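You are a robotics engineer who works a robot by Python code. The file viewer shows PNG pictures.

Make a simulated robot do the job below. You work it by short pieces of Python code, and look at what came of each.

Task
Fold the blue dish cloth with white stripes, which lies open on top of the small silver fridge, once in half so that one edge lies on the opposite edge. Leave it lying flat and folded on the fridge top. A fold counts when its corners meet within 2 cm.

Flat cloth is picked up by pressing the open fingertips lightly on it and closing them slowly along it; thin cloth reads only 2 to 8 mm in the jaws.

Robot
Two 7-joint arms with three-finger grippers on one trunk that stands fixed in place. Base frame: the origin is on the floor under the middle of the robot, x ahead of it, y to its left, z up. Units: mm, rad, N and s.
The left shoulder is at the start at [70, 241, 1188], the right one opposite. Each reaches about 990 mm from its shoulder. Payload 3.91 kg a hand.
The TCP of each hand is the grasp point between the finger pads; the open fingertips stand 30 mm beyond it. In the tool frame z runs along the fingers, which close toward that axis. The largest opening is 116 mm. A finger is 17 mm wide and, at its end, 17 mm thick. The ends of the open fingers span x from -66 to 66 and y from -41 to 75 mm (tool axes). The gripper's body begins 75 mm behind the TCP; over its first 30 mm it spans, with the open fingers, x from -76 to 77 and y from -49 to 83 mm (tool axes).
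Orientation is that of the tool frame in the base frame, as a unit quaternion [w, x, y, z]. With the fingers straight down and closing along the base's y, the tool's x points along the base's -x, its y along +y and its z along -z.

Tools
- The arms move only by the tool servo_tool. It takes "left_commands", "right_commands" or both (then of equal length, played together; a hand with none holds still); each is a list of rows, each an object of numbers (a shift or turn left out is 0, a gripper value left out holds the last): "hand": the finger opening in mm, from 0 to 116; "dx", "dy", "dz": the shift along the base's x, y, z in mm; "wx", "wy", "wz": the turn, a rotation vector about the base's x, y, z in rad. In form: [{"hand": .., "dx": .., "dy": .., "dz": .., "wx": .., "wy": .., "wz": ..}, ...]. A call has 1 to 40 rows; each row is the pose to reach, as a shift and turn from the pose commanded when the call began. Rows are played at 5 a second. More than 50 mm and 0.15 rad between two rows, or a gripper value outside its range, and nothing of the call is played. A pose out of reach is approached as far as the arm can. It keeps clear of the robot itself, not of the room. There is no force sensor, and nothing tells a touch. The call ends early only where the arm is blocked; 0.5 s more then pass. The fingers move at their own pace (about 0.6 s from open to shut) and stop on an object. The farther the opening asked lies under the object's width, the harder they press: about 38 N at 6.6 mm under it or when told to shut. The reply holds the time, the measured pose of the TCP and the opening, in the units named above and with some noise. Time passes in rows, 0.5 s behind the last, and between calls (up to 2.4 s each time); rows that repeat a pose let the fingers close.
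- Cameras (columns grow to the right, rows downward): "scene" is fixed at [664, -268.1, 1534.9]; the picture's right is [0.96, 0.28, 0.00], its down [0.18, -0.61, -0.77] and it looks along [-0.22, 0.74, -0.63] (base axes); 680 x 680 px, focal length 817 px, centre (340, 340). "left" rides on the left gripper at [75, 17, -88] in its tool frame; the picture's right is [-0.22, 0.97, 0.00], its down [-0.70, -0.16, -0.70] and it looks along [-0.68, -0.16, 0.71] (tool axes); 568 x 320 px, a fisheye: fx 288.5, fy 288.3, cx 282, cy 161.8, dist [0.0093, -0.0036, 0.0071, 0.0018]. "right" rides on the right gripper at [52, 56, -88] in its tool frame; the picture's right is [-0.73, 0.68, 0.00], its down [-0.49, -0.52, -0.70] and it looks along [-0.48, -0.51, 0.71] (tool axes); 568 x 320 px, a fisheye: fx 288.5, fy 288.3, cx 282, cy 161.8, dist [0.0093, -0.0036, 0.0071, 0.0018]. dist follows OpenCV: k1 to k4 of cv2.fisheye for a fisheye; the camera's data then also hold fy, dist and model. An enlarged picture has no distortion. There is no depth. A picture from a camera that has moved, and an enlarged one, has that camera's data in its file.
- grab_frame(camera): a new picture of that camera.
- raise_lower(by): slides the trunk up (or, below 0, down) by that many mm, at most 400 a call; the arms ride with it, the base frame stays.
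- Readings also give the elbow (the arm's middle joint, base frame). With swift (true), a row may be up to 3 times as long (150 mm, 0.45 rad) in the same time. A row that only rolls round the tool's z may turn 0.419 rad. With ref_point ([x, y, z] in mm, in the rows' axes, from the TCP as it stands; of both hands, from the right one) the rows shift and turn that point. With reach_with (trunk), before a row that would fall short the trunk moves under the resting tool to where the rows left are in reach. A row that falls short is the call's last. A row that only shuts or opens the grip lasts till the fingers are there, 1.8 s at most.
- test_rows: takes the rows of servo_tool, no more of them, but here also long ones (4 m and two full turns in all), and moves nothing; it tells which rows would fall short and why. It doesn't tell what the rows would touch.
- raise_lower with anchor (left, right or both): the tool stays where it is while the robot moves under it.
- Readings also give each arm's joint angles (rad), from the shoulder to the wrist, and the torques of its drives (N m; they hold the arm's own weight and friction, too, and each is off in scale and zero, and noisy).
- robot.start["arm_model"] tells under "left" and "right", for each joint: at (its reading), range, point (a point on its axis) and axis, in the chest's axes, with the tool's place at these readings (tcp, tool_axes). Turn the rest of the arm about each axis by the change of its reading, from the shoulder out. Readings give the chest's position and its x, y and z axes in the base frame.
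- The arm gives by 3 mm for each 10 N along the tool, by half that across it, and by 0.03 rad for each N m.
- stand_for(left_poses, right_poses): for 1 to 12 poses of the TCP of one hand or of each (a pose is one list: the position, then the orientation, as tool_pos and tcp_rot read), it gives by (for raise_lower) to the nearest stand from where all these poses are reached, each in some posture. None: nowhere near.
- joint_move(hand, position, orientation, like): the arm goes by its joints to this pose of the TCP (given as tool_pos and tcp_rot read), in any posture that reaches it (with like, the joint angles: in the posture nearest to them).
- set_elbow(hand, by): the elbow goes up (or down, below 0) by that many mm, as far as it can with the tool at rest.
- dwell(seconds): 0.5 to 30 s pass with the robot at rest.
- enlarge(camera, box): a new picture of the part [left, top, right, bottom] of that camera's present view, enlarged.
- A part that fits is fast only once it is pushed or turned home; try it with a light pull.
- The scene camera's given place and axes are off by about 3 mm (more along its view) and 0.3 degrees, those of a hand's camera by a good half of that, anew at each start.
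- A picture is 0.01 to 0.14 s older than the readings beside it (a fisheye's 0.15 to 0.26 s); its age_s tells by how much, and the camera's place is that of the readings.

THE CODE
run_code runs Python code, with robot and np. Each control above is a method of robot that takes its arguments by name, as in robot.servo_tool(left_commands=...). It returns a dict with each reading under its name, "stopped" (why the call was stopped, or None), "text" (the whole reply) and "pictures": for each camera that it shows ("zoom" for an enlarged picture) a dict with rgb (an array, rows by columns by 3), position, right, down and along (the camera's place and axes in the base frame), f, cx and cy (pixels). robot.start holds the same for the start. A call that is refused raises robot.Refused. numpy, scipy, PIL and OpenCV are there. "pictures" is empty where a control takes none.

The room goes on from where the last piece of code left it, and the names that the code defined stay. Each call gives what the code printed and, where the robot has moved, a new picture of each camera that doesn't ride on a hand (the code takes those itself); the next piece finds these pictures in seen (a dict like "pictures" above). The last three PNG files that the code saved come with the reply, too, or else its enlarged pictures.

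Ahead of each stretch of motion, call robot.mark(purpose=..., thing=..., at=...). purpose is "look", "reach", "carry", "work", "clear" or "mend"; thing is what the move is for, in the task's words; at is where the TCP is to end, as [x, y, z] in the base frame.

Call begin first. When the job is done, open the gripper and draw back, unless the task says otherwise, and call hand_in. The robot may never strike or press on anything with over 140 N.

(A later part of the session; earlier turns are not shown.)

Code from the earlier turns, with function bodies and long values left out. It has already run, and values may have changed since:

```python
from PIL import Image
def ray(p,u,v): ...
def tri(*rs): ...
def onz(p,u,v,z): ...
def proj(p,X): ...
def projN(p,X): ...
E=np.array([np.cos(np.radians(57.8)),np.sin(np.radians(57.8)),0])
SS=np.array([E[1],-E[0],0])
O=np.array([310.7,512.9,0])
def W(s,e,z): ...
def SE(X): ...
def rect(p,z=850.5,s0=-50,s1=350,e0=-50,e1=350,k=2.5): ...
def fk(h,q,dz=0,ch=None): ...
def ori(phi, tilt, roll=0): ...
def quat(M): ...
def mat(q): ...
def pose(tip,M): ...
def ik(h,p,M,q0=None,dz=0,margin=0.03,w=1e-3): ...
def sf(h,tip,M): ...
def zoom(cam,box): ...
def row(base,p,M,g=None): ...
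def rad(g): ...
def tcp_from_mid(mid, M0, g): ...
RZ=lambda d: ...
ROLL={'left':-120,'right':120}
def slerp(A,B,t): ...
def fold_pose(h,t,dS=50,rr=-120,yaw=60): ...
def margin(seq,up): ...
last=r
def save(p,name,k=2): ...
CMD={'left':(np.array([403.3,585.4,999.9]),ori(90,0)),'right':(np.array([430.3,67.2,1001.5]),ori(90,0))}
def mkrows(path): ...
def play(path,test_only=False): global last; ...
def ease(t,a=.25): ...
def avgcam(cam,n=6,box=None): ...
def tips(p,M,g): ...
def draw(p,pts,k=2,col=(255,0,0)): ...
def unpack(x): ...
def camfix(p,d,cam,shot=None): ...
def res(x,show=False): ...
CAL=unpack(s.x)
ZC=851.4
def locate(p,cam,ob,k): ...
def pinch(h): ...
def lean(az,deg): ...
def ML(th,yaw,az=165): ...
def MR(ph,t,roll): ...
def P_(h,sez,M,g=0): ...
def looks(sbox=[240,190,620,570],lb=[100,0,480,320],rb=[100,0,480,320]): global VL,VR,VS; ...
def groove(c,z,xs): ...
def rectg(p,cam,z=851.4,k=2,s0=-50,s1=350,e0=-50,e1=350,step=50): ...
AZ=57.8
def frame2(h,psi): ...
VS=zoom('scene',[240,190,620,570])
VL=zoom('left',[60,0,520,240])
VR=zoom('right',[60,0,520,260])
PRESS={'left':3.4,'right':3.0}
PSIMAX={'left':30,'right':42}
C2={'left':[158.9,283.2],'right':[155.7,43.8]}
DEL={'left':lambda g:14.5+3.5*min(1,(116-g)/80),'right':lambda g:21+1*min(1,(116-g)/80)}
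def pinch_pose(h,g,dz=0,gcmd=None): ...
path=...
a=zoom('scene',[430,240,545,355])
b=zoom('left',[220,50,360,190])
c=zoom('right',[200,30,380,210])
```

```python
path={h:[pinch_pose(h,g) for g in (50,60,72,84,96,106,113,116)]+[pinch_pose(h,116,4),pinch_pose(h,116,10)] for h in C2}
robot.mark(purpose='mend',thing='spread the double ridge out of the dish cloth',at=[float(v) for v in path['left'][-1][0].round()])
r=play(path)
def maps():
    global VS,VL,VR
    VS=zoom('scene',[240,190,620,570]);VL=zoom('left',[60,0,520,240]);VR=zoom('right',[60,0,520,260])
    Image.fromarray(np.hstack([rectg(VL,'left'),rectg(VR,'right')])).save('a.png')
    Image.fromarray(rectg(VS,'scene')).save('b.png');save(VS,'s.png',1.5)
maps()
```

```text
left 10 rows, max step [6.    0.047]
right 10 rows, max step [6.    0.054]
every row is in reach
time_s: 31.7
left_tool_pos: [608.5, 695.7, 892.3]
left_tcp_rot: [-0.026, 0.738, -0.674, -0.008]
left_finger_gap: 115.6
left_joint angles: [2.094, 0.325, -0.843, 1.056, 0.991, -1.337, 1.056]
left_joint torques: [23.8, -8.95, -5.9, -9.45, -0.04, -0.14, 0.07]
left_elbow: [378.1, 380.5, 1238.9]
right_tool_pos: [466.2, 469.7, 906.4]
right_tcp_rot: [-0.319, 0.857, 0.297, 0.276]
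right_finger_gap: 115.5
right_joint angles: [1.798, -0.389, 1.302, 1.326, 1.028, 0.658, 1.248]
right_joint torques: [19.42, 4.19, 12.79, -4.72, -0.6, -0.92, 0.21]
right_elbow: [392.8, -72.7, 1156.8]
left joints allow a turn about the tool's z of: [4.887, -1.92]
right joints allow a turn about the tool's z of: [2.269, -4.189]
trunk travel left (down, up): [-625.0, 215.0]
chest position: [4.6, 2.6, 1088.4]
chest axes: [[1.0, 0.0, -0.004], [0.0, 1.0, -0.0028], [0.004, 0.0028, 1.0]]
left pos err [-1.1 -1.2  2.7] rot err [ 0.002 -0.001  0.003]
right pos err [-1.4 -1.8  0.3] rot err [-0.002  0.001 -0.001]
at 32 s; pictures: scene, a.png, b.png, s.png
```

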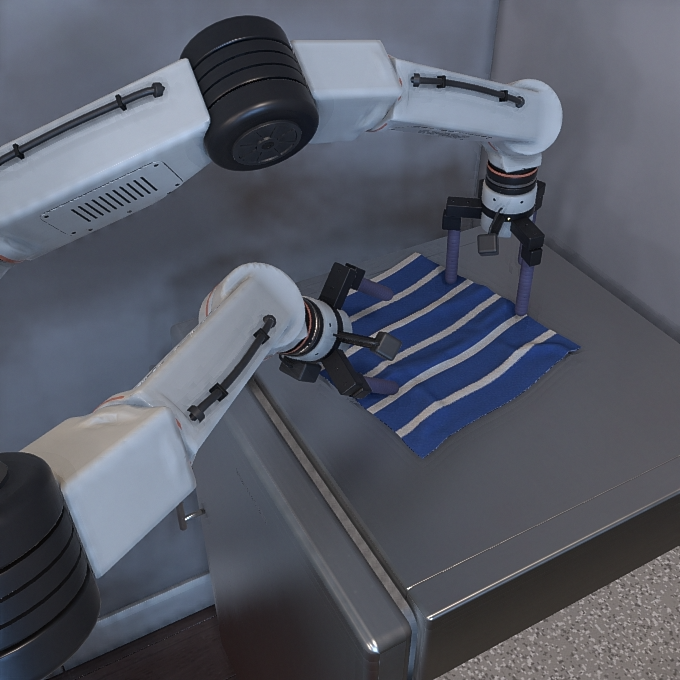

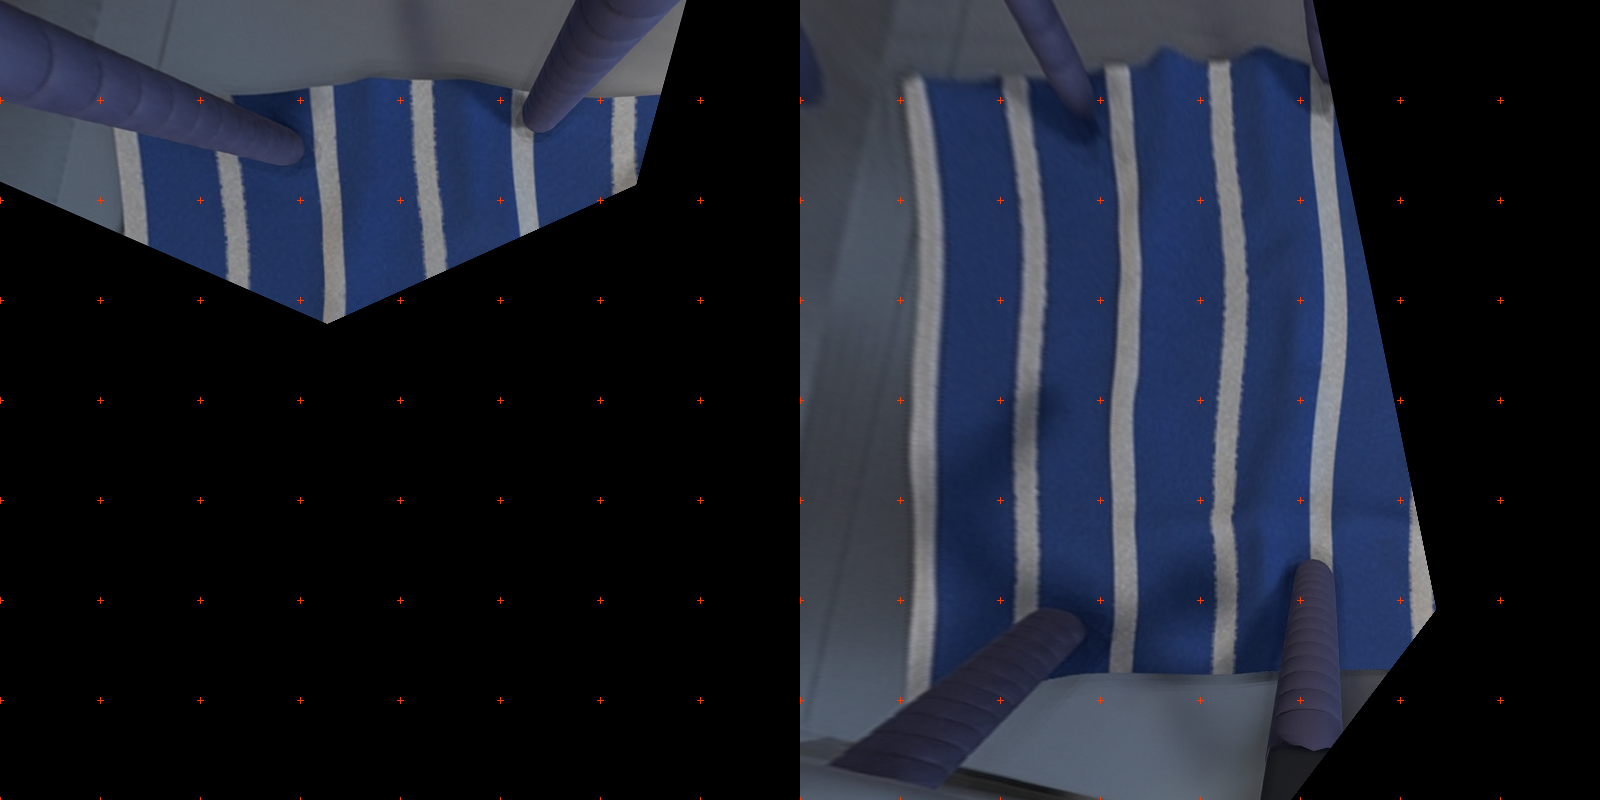

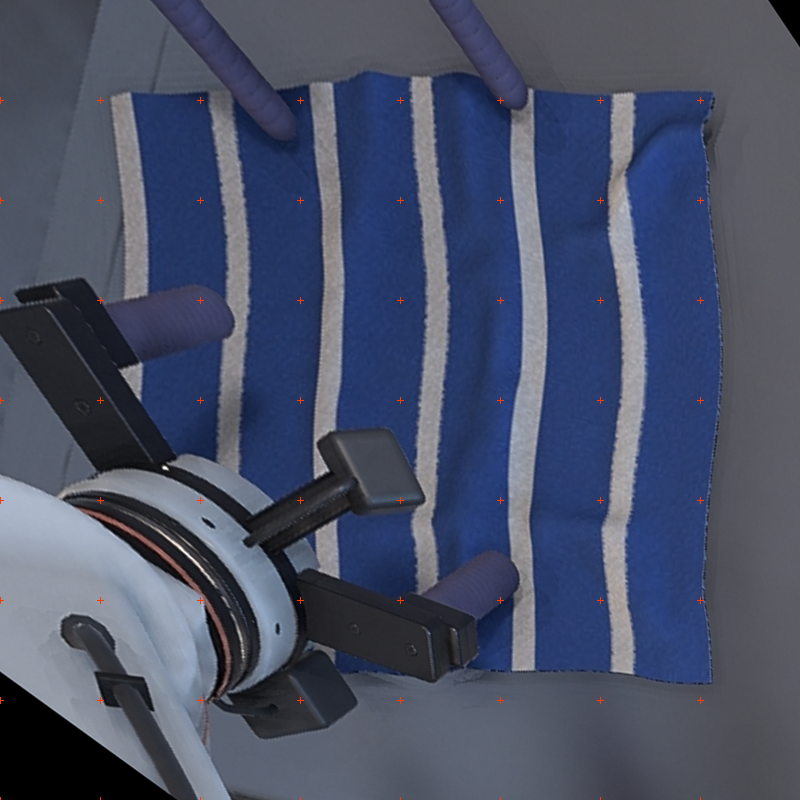

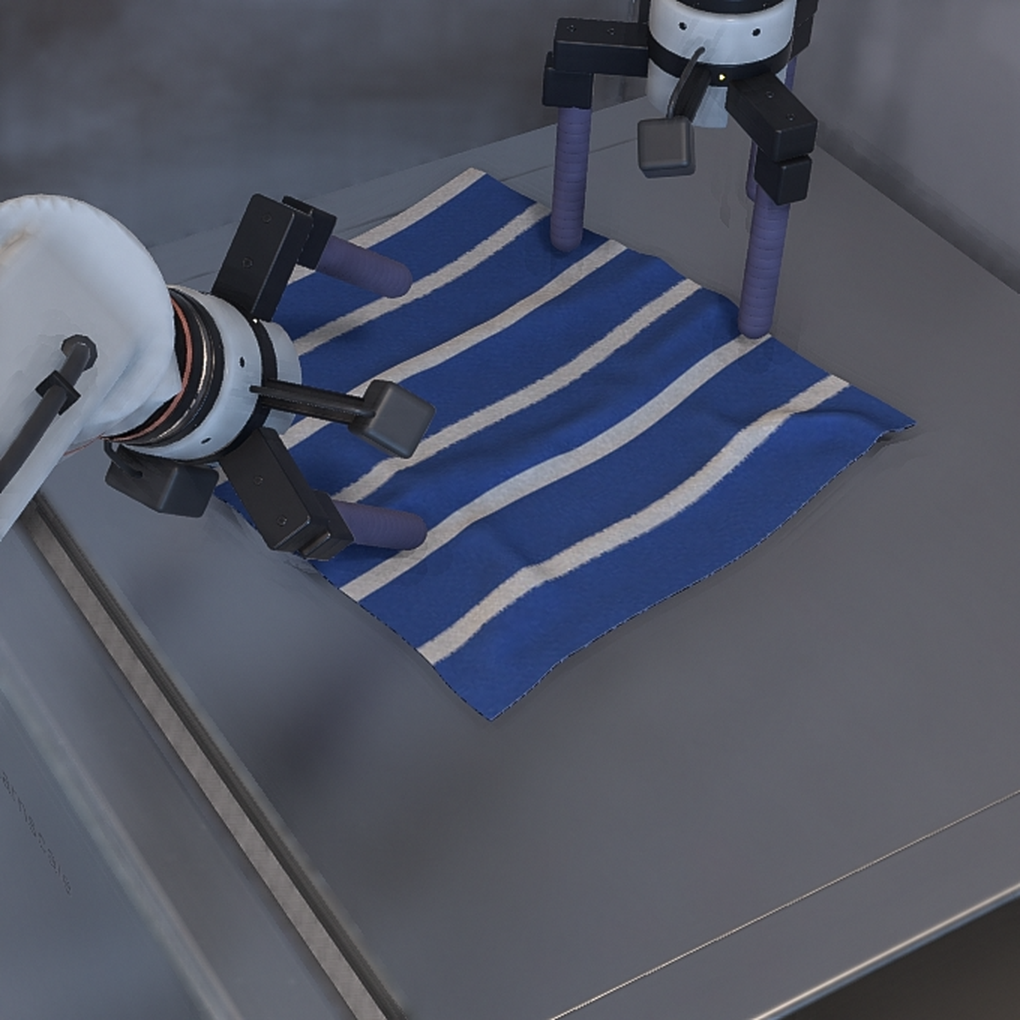

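```python
C2={'left':[157.8,265.3],'right':[156,42.6]};DL={'left':18,'right':22};G1={'left':65.3,'right':66.6}
PRESS={'left':4.0,'right':2.8}
def frame3(h,g):
    u=np.clip((G1[h]-g)/(G1[h]-9.5),0,1);t=15 if h=='left' else 46-4*u
    D=3**.5*rad(g);pm=np.degrees(np.arctan(.57735/np.cos(np.radians(t))))
    psi=min(pm,np.degrees(np.arcsin(min(1,DL[h]/D))))
    Mo=ori(AZ+psi,t);return Mo,Mo@RZ(ROLL[h])
def pp(h,g,dz=0,gcmd=None):
    Mo,M=frame3(h,g);return (tcp_from_mid(W(*C2[h],ZC+8.4-PRESS[h]+dz),Mo,g),M,g if gcmd is None else gcmd)
path={}
for h in C2:
    p1,M1,g1=pp(h,G1[h],9)
    path[h]=[(CMD[h][0]+(p1-CMD[h][0])*t+[0,0,4*np.sin(np.pi*t)],slerp(CMD[h][1],M1,t),116+(g1-116)*tg) for t,tg in((.2,.25),(.5,.6),(.8,.9),(1,1))]
    path[h]+=[pp(h,G1[h],3.5),pp(h,G1[h],0),pp(h,G1[h],0)]+[pp(h,g) for g in (61,55.5,50,44.5,39,34,29,24.5,20,16,12.5)]+[pp(h,9.5,0,8),pp(h,9.5,0,0)]
robot.mark(purpose='mend',thing='pinch a single ridge along the middle of the dish cloth',at=[float(v) for v in path['left'][-1][0].round()])
r=play(path)
looks(sbox=[300,220,560,480],lb=[150,0,430,260],rb=[150,0,430,260])
```

```text
left 20 rows, max step [10.956  0.074]
right 20 rows, max step [5.5   0.074]
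every row is in reach
time_s: 36.4
left_tool_pos: [583.9, 653.3, 880.5]
left_tcp_rot: [-0.116, 0.853, -0.504, -0.064]
left_finger_gap: 8.1
left_joint angles: [2.086, 0.028, -0.956, 1.421, 1.033, -1.028, 1.299]
left_joint torques: [22.57, -4.99, -7.21, -6.65, 0.18, -0.02, -0.01]
left_elbow: [401.6, 277.5, 1253.0]
right_tool_pos: [463.0, 454.9, 879.5]
right_tcp_rot: [-0.319, 0.784, 0.507, 0.164]
right_finger_gap: 8.5
right_joint angles: [1.604, -0.365, 1.429, 1.115, 1.639, 0.85, 0.003]
right_joint torques: [18.94, 0.36, 9.6, -2.0, -0.23, 0.07, 0.11]
right_elbow: [404.4, -78.3, 1094.1]
left joints allow a turn about the tool's z of: [5.585, -1.745]
right joints allow a turn about the tool's z of: [2.967, -2.967]
trunk travel left (down, up): [-625.0, 215.0]
chest position: [4.1, 2.5, 1088.6]
chest axes: [[1.0, 0.0, -0.0035], [0.0, 1.0, -0.0018], [0.0035, 0.0018, 1.0]]
left pos err [-1.7 -0.8  2.2] rot err [ 0.004 -0.003  0.003]
right pos err [-3.3 -1.5  2.1] rot err [ 0.001 -0.001  0.002]
at 36 s; pictures: scene, s.png, zl.png, zr.png
```

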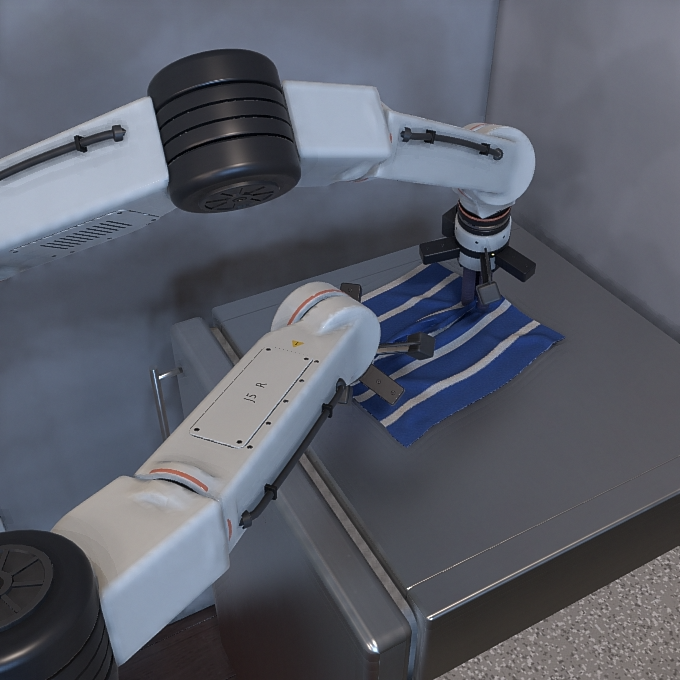

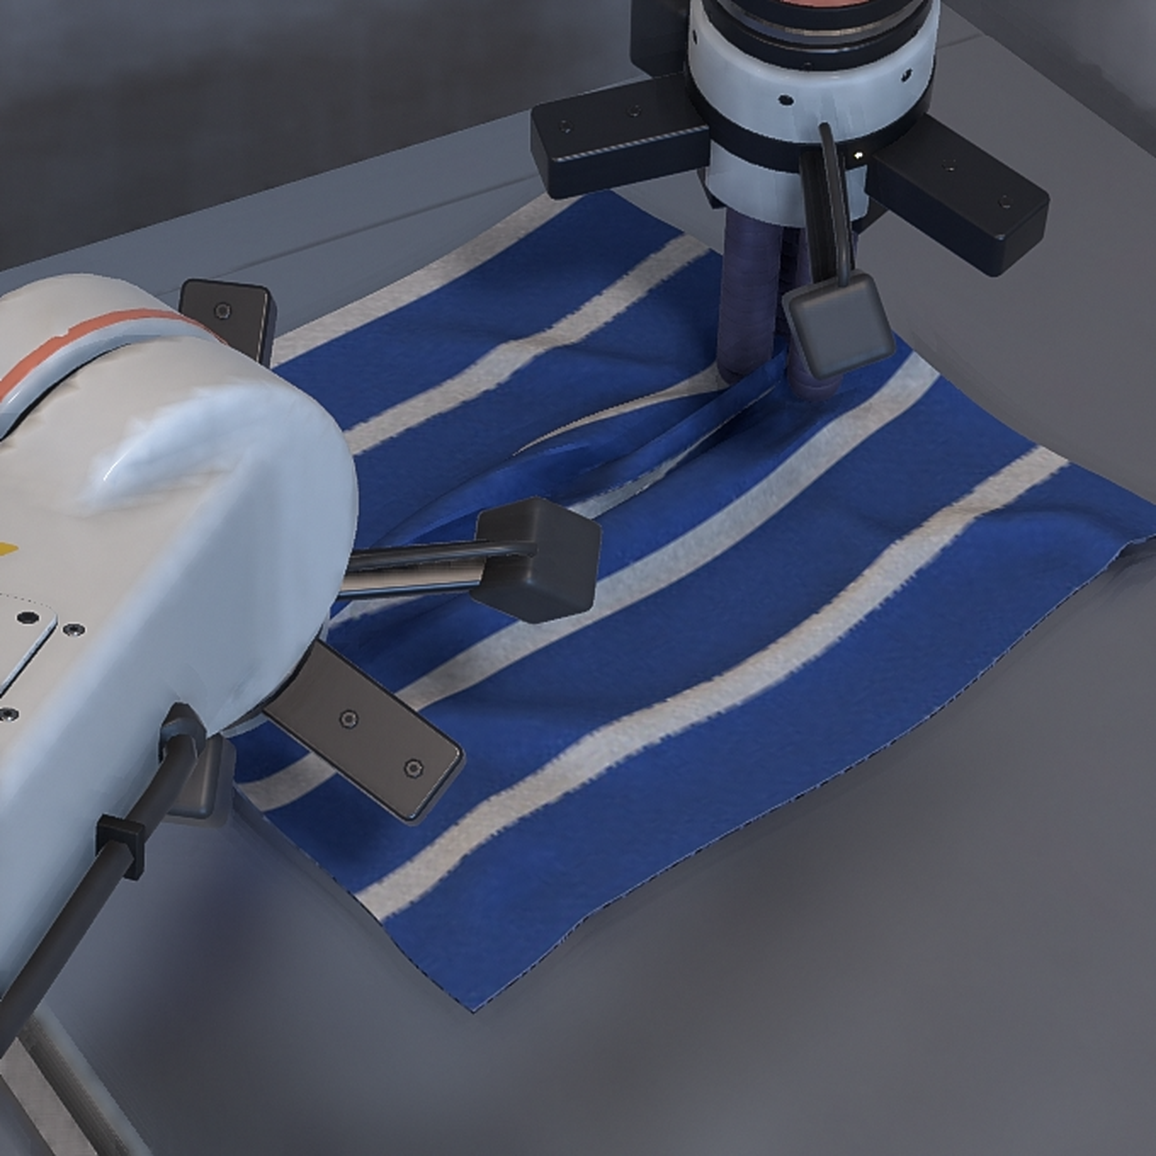

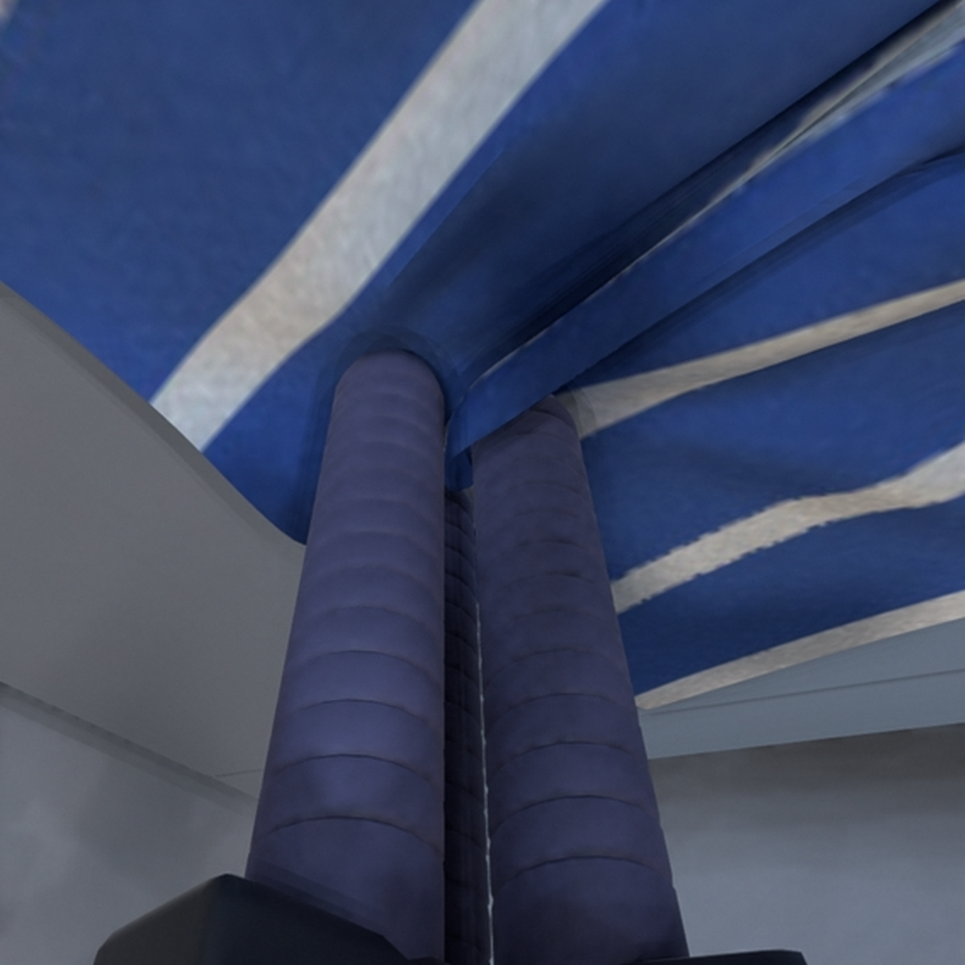

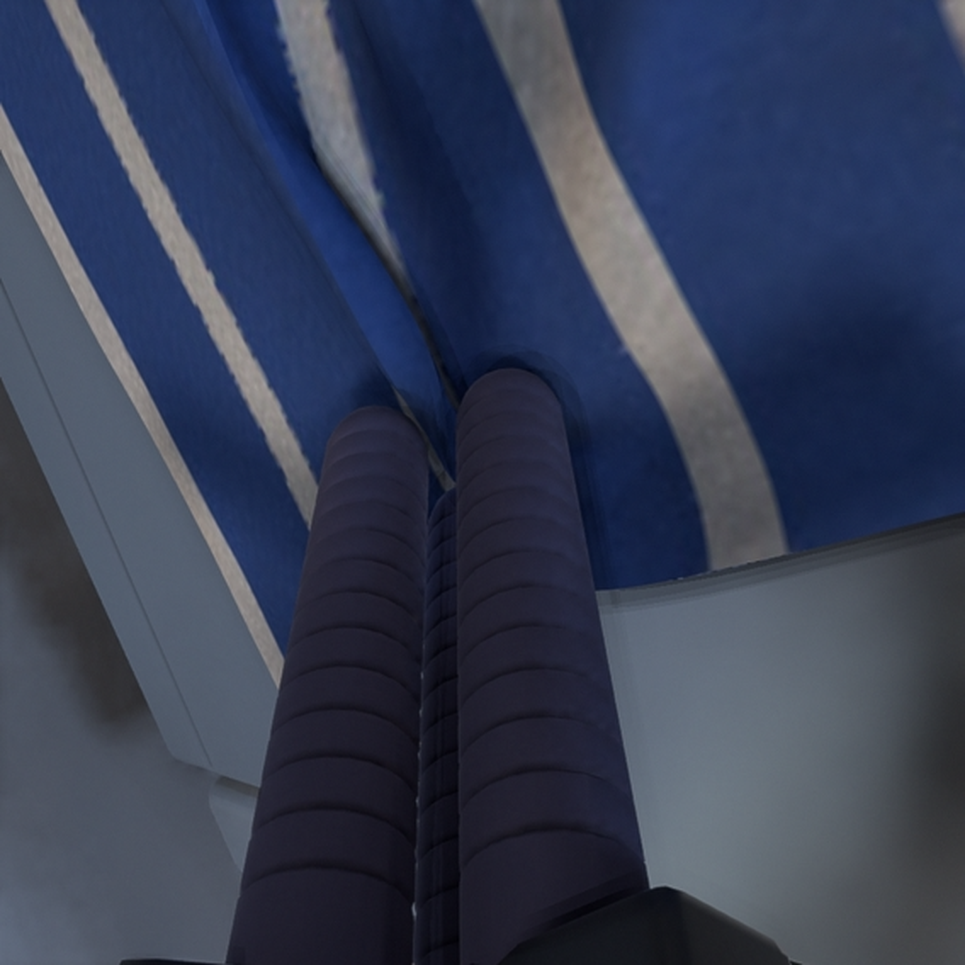

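```python
a=zoom('scene',[400,255,515,370]);save(a,'s.png',1.6);SA=a
b=zoom('left',[235,65,335,165]);save(b,'zl.png',1.8);SB=b
c=zoom('right',[225,50,335,160]);save(c,'zr.png',1.8);SC=c
```

```text
at 36 s; pictures: s.png, zl.png, zr.png
```

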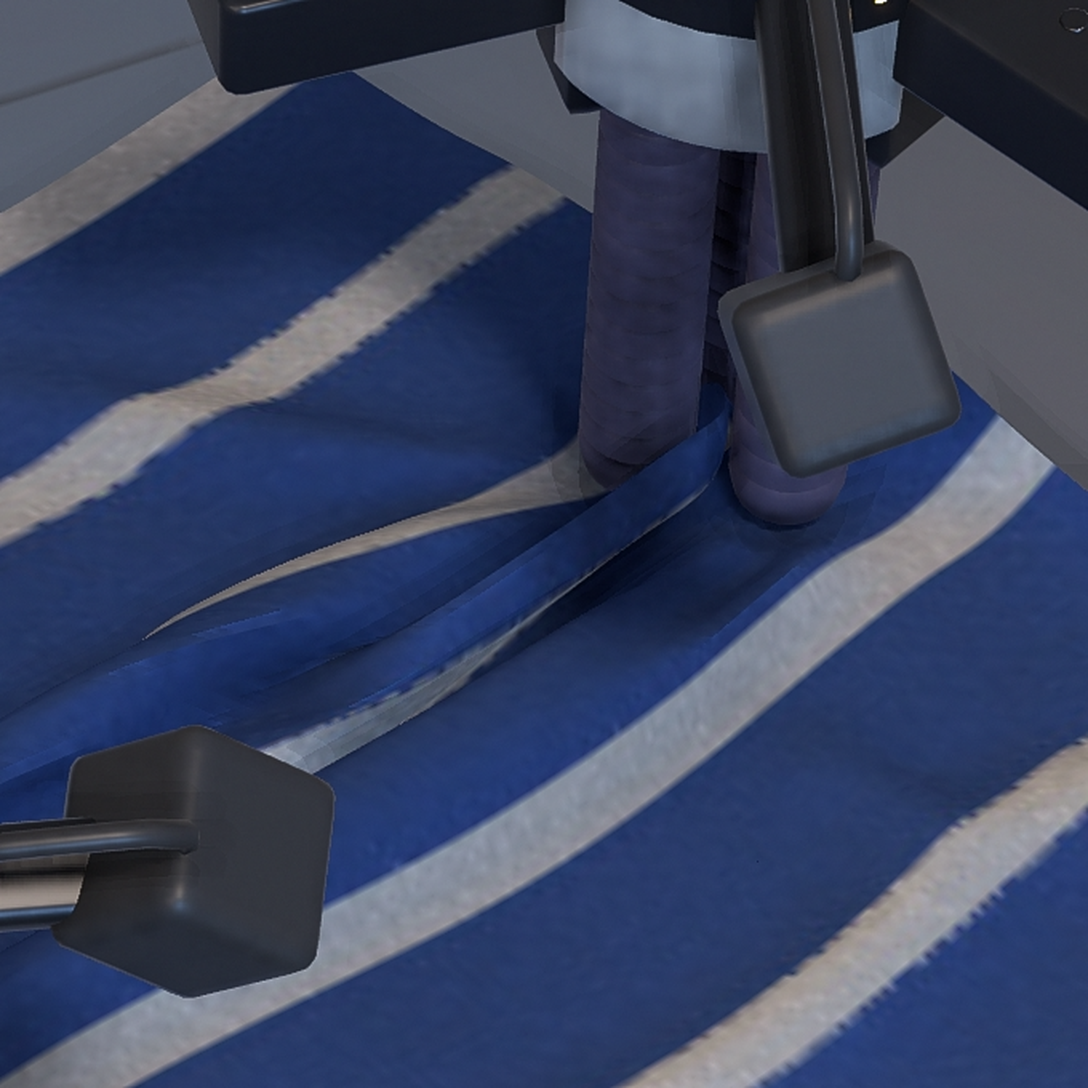

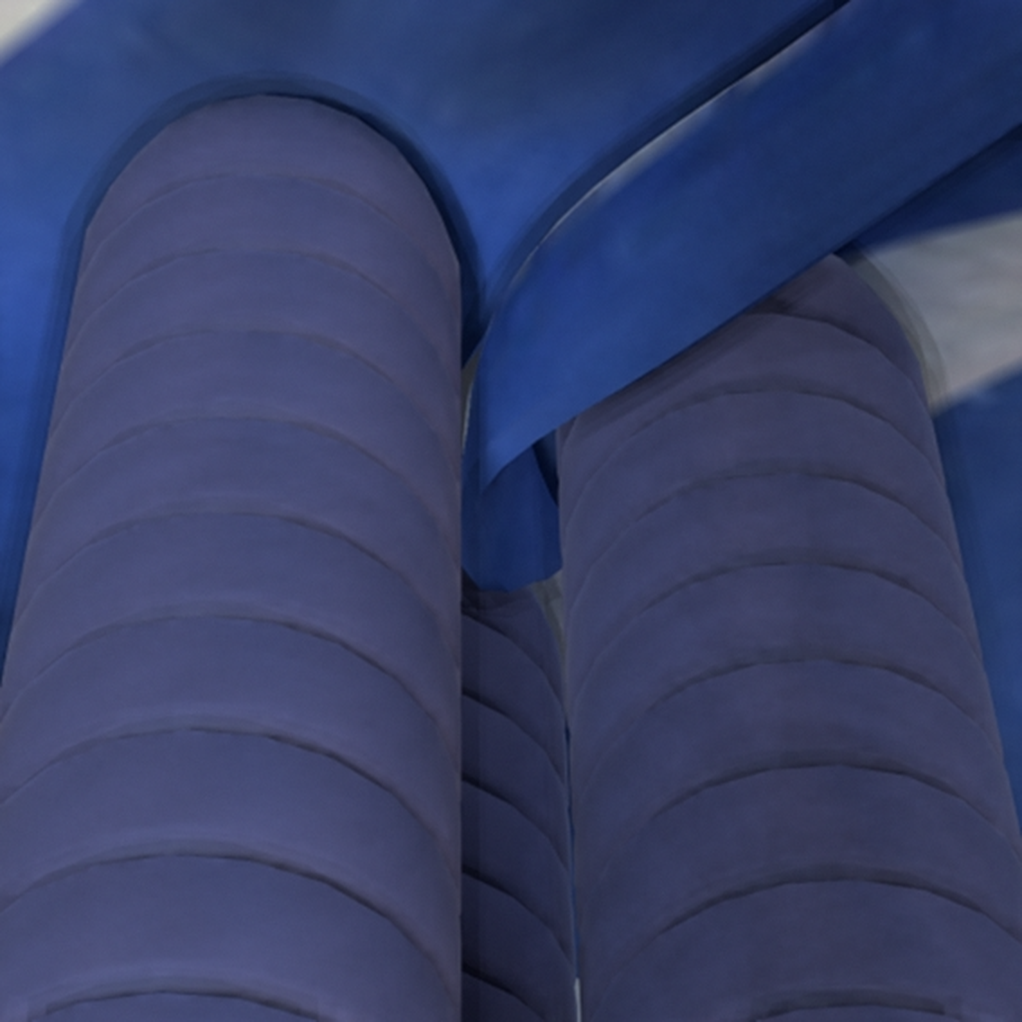

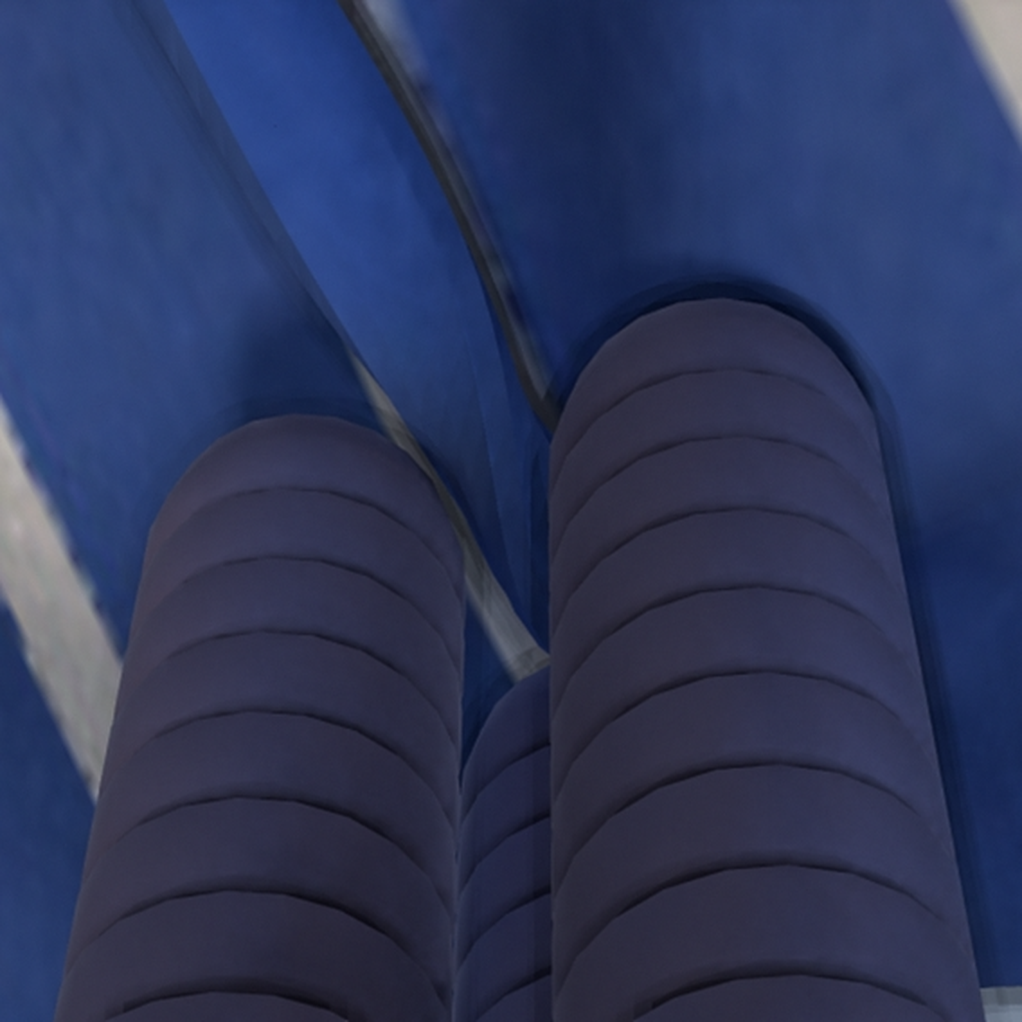

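```python
def curve_tri(c1,pts1,k1,c2,pts2,k2):
    pts2=np.array(pts2,float);d=np.r_[0,np.cumsum(np.linalg.norm(np.diff(pts2,axis=0),axis=1))]
    tt=np.linspace(0,d[-1],300);Q=np.c_[np.interp(tt,d,pts2[:,0]),np.interp(tt,d,pts2[:,1])]
    for uv in pts1:
        r1=ray(c1,*((np.array(uv)+.5)/k1-.5));best=None
        for q in Q:
            X,e=tri(r1,ray(c2,*((q+.5)/k2-.5)))
            if best is None or e[0]<best[1]:best=(X,e[0],q)
        print(uv,SE(best[0]).round(1),best[1],best[2].round())
cA=camfix(SA,CAL,'scene');cB=camfix(SB,CAL,'left');cC=camfix(SC,CAL,'right')
print('stripe edge');curve_tri(cB,[(490,325),(540,245),(600,195),(700,115),(770,60)],1.8,cA,[(728,440),(712,478),(660,520),(600,565),(520,622),(400,690)],1.6)
print('silhouette');curve_tri(cB,[(530,447),(620,390),(740,315),(850,245),(1000,140)],1.8,cA,[(722,412),(697,432),(610,490),(500,562),(400,625)],1.6)
print('stripe3 right edge');curve_tri(cB,[(935,412),(1015,375)],1.8,cA,[(610,490),(560,500),(480,515),(400,540)],1.6)
for h in CMD:
    print(h,[SE(x).round(1) for x in tips(np.array(last[h+'_tool_pos']),mat(last[h+'_tcp_rot']),8.4)])
```

```text
stripe edge
(490, 325) [169.8 251.2 875.1] 0.0 [728. 440.]
(540, 245) [175.4 243.2 880.8] 0.0 [725. 448.]
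(600, 195) [183.  233.5 891.2] 0.0 [728. 440.]
(700, 115) [155.4 253.9 849.5] 0.0 [648. 529.]
(770, 60) [156.6 249.1 850.5] 0.0 [632. 541.]
silhouette
(530, 447) [119.  299.3 818.2] 0.0 [647. 465.]
(620, 390) [120.2 290.2 819.1] 0.0 [614. 487.]
(740, 315) [122.4 278.4 821.2] 0.0 [574. 514.]
(850, 245) [126.5 266.9 825.9] 0.0 [546. 532.]
(1000, 140) [144.8 245.  848.1] 0.0 [551. 528.]
stripe3 right edge
(935, 412) [ 72.7 298.3 779.8] 1.6 [407. 538.]
(1015, 375) [ 86.8 281.4 796.2] 1.4 [407. 538.]
left [array([147.2, 258.3, 858.1]), array([147.2, 279.8, 863.1]), array([166.1, 269.7, 858.1])]
right [array([162.5,  46.5, 859.3]), array([145.2,  33. , 859.3]), array([145.1,  50.9, 872. ])]
at 36 s; pictures: none, as the robot has not moved
```

```python
def on_e(c,uv,k,e):
    o,d=ray(c,*((np.array(uv)+.5)/k-.5));t=(e-(o-O)@E)/(d@E);return SE(o+t*d).round(1)
def on_s(c,uv,k,s):
    o,d=ray(c,*((np.array(uv)+.5)/k-.5));t=(s-(o-O)@SS)/(d@SS);return SE(o+t*d).round(1)
old=camfix(zoom('scene',[430,240,545,355]),CAL,'scene')
for e in(305,309,313):print('old M peak',on_e(old,(600,385),1.6,e))
for s in (153,157,161):
    print(s,'scene',[on_s(cA,uv,1.6,s) for uv in [(722,412),(697,432),(610,490),(712,478),(660,520)]])
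    print(s,'left',[on_s(cB,uv,1.8,s) for uv in [(485,490),(620,390),(850,245),(540,245),(700,115)]])
    print(s,'right',[on_s(cC,uv,1.8,s) for uv in [(520,600),(440,470),(340,340),(545,425),(480,280),(350,10)]])
```

```text
old M peak [152.9 305.  875.3]
old M peak [150.  309.  871.9]
old M peak [147.1 313.  868.5]
153 scene [array([153. , 271.3, 860.9]), array([153. , 265.9, 859.9]), array([153. , 247.2, 858.6]), array([153. , 270.9, 849. ]), array([153. , 259.8, 846.8])]
153 left [array([153. , 268. , 862.4]), array([153. , 260. , 860.9]), array([153. , 247.3, 860. ]), array([153. , 265.8, 848.1]), array([153. , 256. , 845.9])]
153 right [array([153. ,  45.1, 867.1]), array([153. ,  52.8, 868.3]), array([153. ,  60.7, 870.7]), array([153. ,  53. , 859.8]), array([153. ,  61.4, 859.6]), array([153. ,  76.6, 859.9])]
157 scene [array([157. , 265.9, 865.8]), array([157. , 260.6, 864.7]), array([157. , 242.1, 863.5]), array([157. , 265.6, 853.9]), array([157. , 254.6, 851.7])]
157 left [array([157. , 263.9, 867.4]), array([157. , 256.3, 865.9]), array([157. , 244.4, 865.1]), array([157. , 261.8, 853.9]), array([157. , 252.6, 851.9])]
157 right [array([157.,  45., 871.]), array([157. ,  52.4, 872.1]), array([157. ,  59.9, 874.4]), array([157. ,  52.6, 864. ]), array([157. ,  60.5, 863.8]), array([157. ,  75.2, 864.1])]
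161 scene [array([161. , 260.6, 870.6]), array([161. , 255.4, 869.6]), array([161. , 236.9, 868.3]), array([161. , 260.3, 858.8]), array([161. , 249.3, 856.7])]
161 left [array([161. , 259.7, 872.4]), array([161. , 252.6, 871. ]), array([161. , 241.4, 870.2]), array([161. , 257.8, 859.7]), array([161. , 249.1, 857.8])]
161 right [array([161. ,  44.8, 874.8]), array([161. ,  51.9, 875.9]), array([161. ,  59.1, 878.1]), array([161. ,  52.1, 868.1]), array([161. ,  59.7, 868. ]), array([161. ,  73.7, 868.2])]
at 36 s; pictures: 194_zoom.png
```

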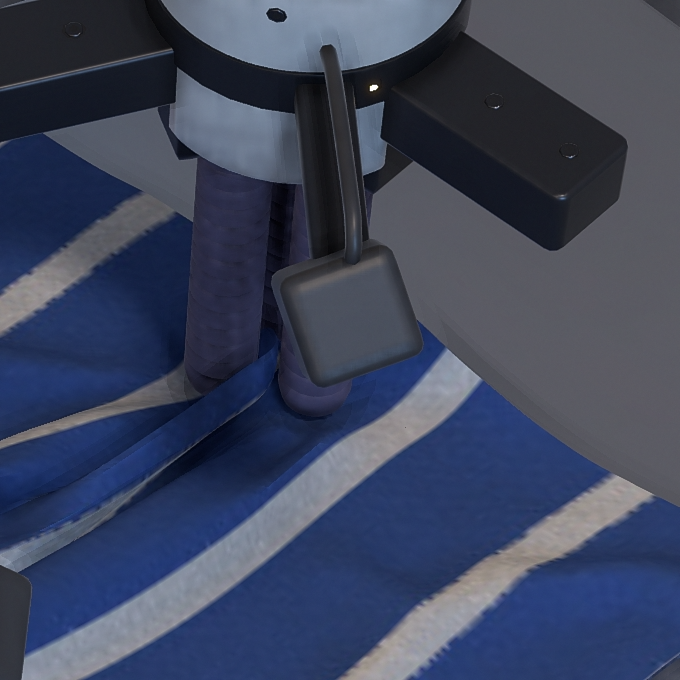

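```python
path={h:[(CMD[h][0]+[0,0,dz],CMD[h][1],0) for dz in (3,8,15,24,33,40,43)] for h in C2}
robot.mark(purpose='work',thing='lift the dish cloth by its middle line to fold it',at=[float(v) for v in (CMD['left'][0]+[0,0,160]).round()])
r=play(path)
looks(sbox=[290,200,590,500],lb=[120,0,460,260],rb=[120,0,460,260])
```

```text
left 7 rows, max step [9. 0.]
right 7 rows, max step [9. 0.]
every row is in reach
time_s: 38.4
left_tool_pos: [586.0, 652.5, 922.4]
left_tcp_rot: [-0.115, 0.853, -0.505, -0.064]
left_finger_gap: 8.1
left_joint angles: [2.136, 0.012, -0.991, 1.412, 1.025, -1.107, 1.332]
left_joint torques: [24.25, -6.86, -8.86, -7.61, -0.14, 0.21, -0.03]
left_elbow: [393.0, 270.3, 1272.9]
right_tool_pos: [463.2, 454.6, 920.6]
right_tcp_rot: [-0.316, 0.785, 0.508, 0.162]
right_finger_gap: 8.5
right_joint angles: [1.676, -0.358, 1.466, 1.126, 1.667, 0.902, 0.002]
right_joint torques: [21.76, 1.76, 12.68, -2.61, 0.01, -0.87, 0.28]
right_elbow: [404.7, -77.4, 1118.6]
left joints allow a turn about the tool's z of: [5.585, -1.745]
right joints allow a turn about the tool's z of: [2.967, -2.967]
trunk travel left (down, up): [-625.0, 215.0]
chest position: [4.8, 3.8, 1086.8]
chest axes: [[1.0, 0.0, -0.0044], [0.0, 1.0, -0.0027], [0.0044, 0.0027, 1.0]]
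left pos err [ 0.4 -1.6  1.1] rot err [ 0.002 -0.001  0.001]
right pos err [-3.1 -1.8  0.2] rot err [-0.007 -0.001  0.003]
at 40 s; pictures: scene, s.png, zl.png, zr.png
```

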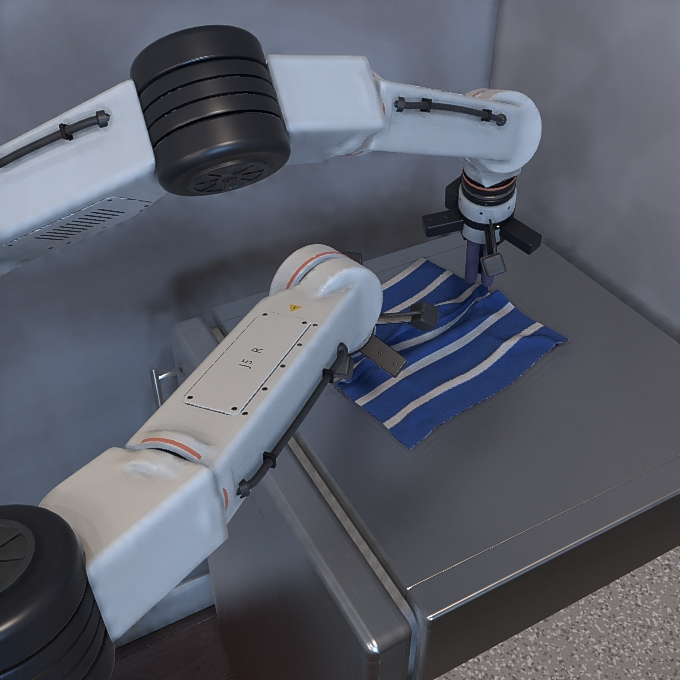

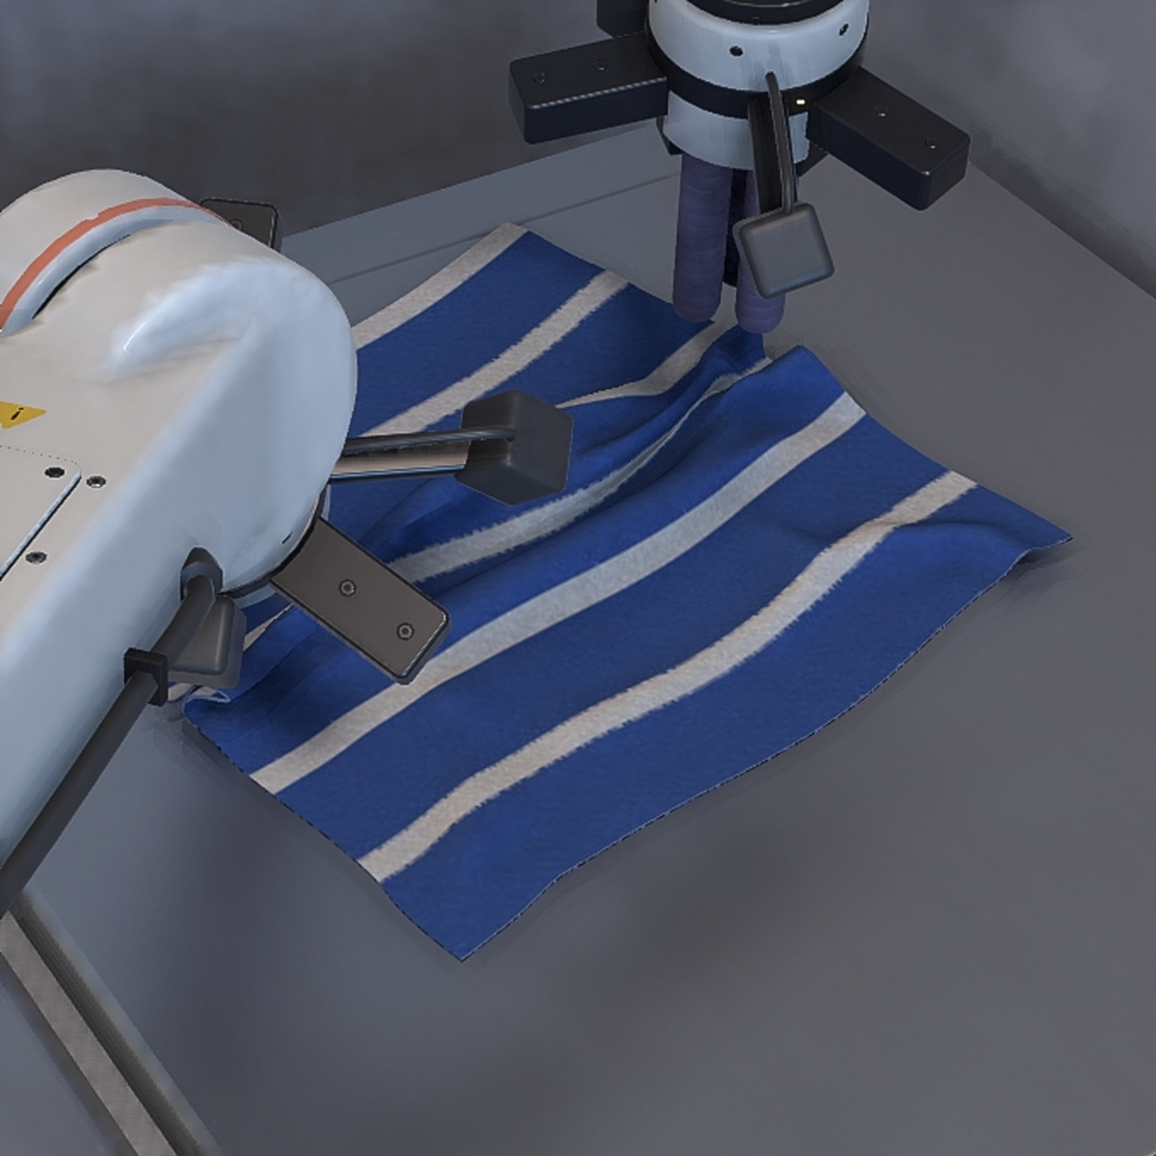

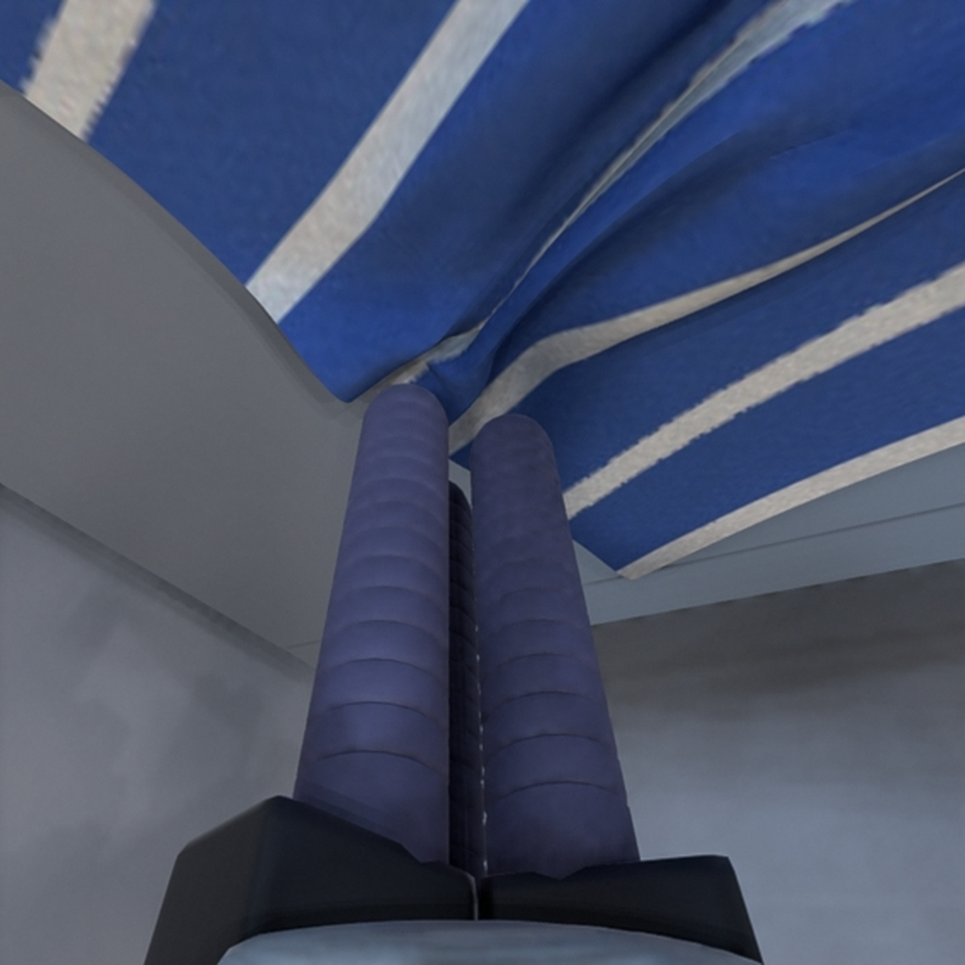

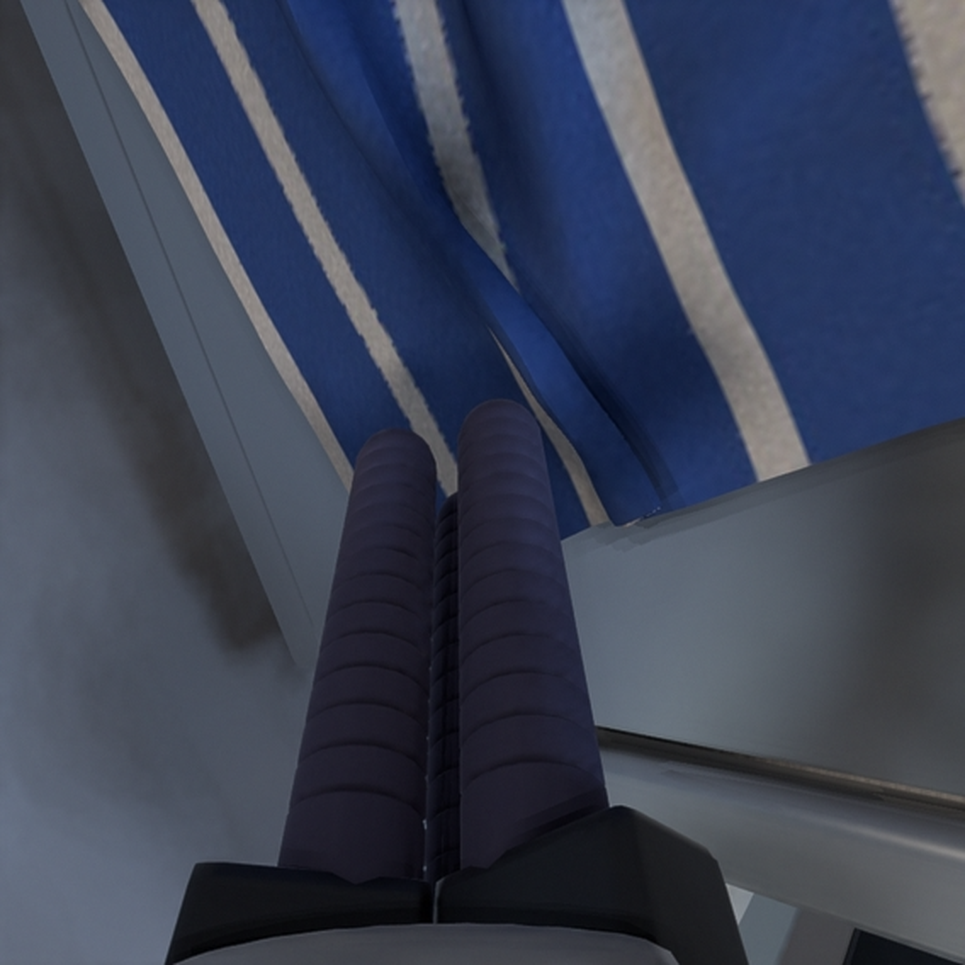

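```python
a=zoom('scene',[322,365,372,415]);save(a,'s.png',1.5);SA=a
b=zoom('scene',[460,265,520,325]);save(b,'s2.png',1.5);SB=b
c=zoom('right',[300,90,390,180]);save(c,'zr.png',1.8);SC=c
```

```text
at 44 s; pictures: s.png, s2.png, zr.png
```

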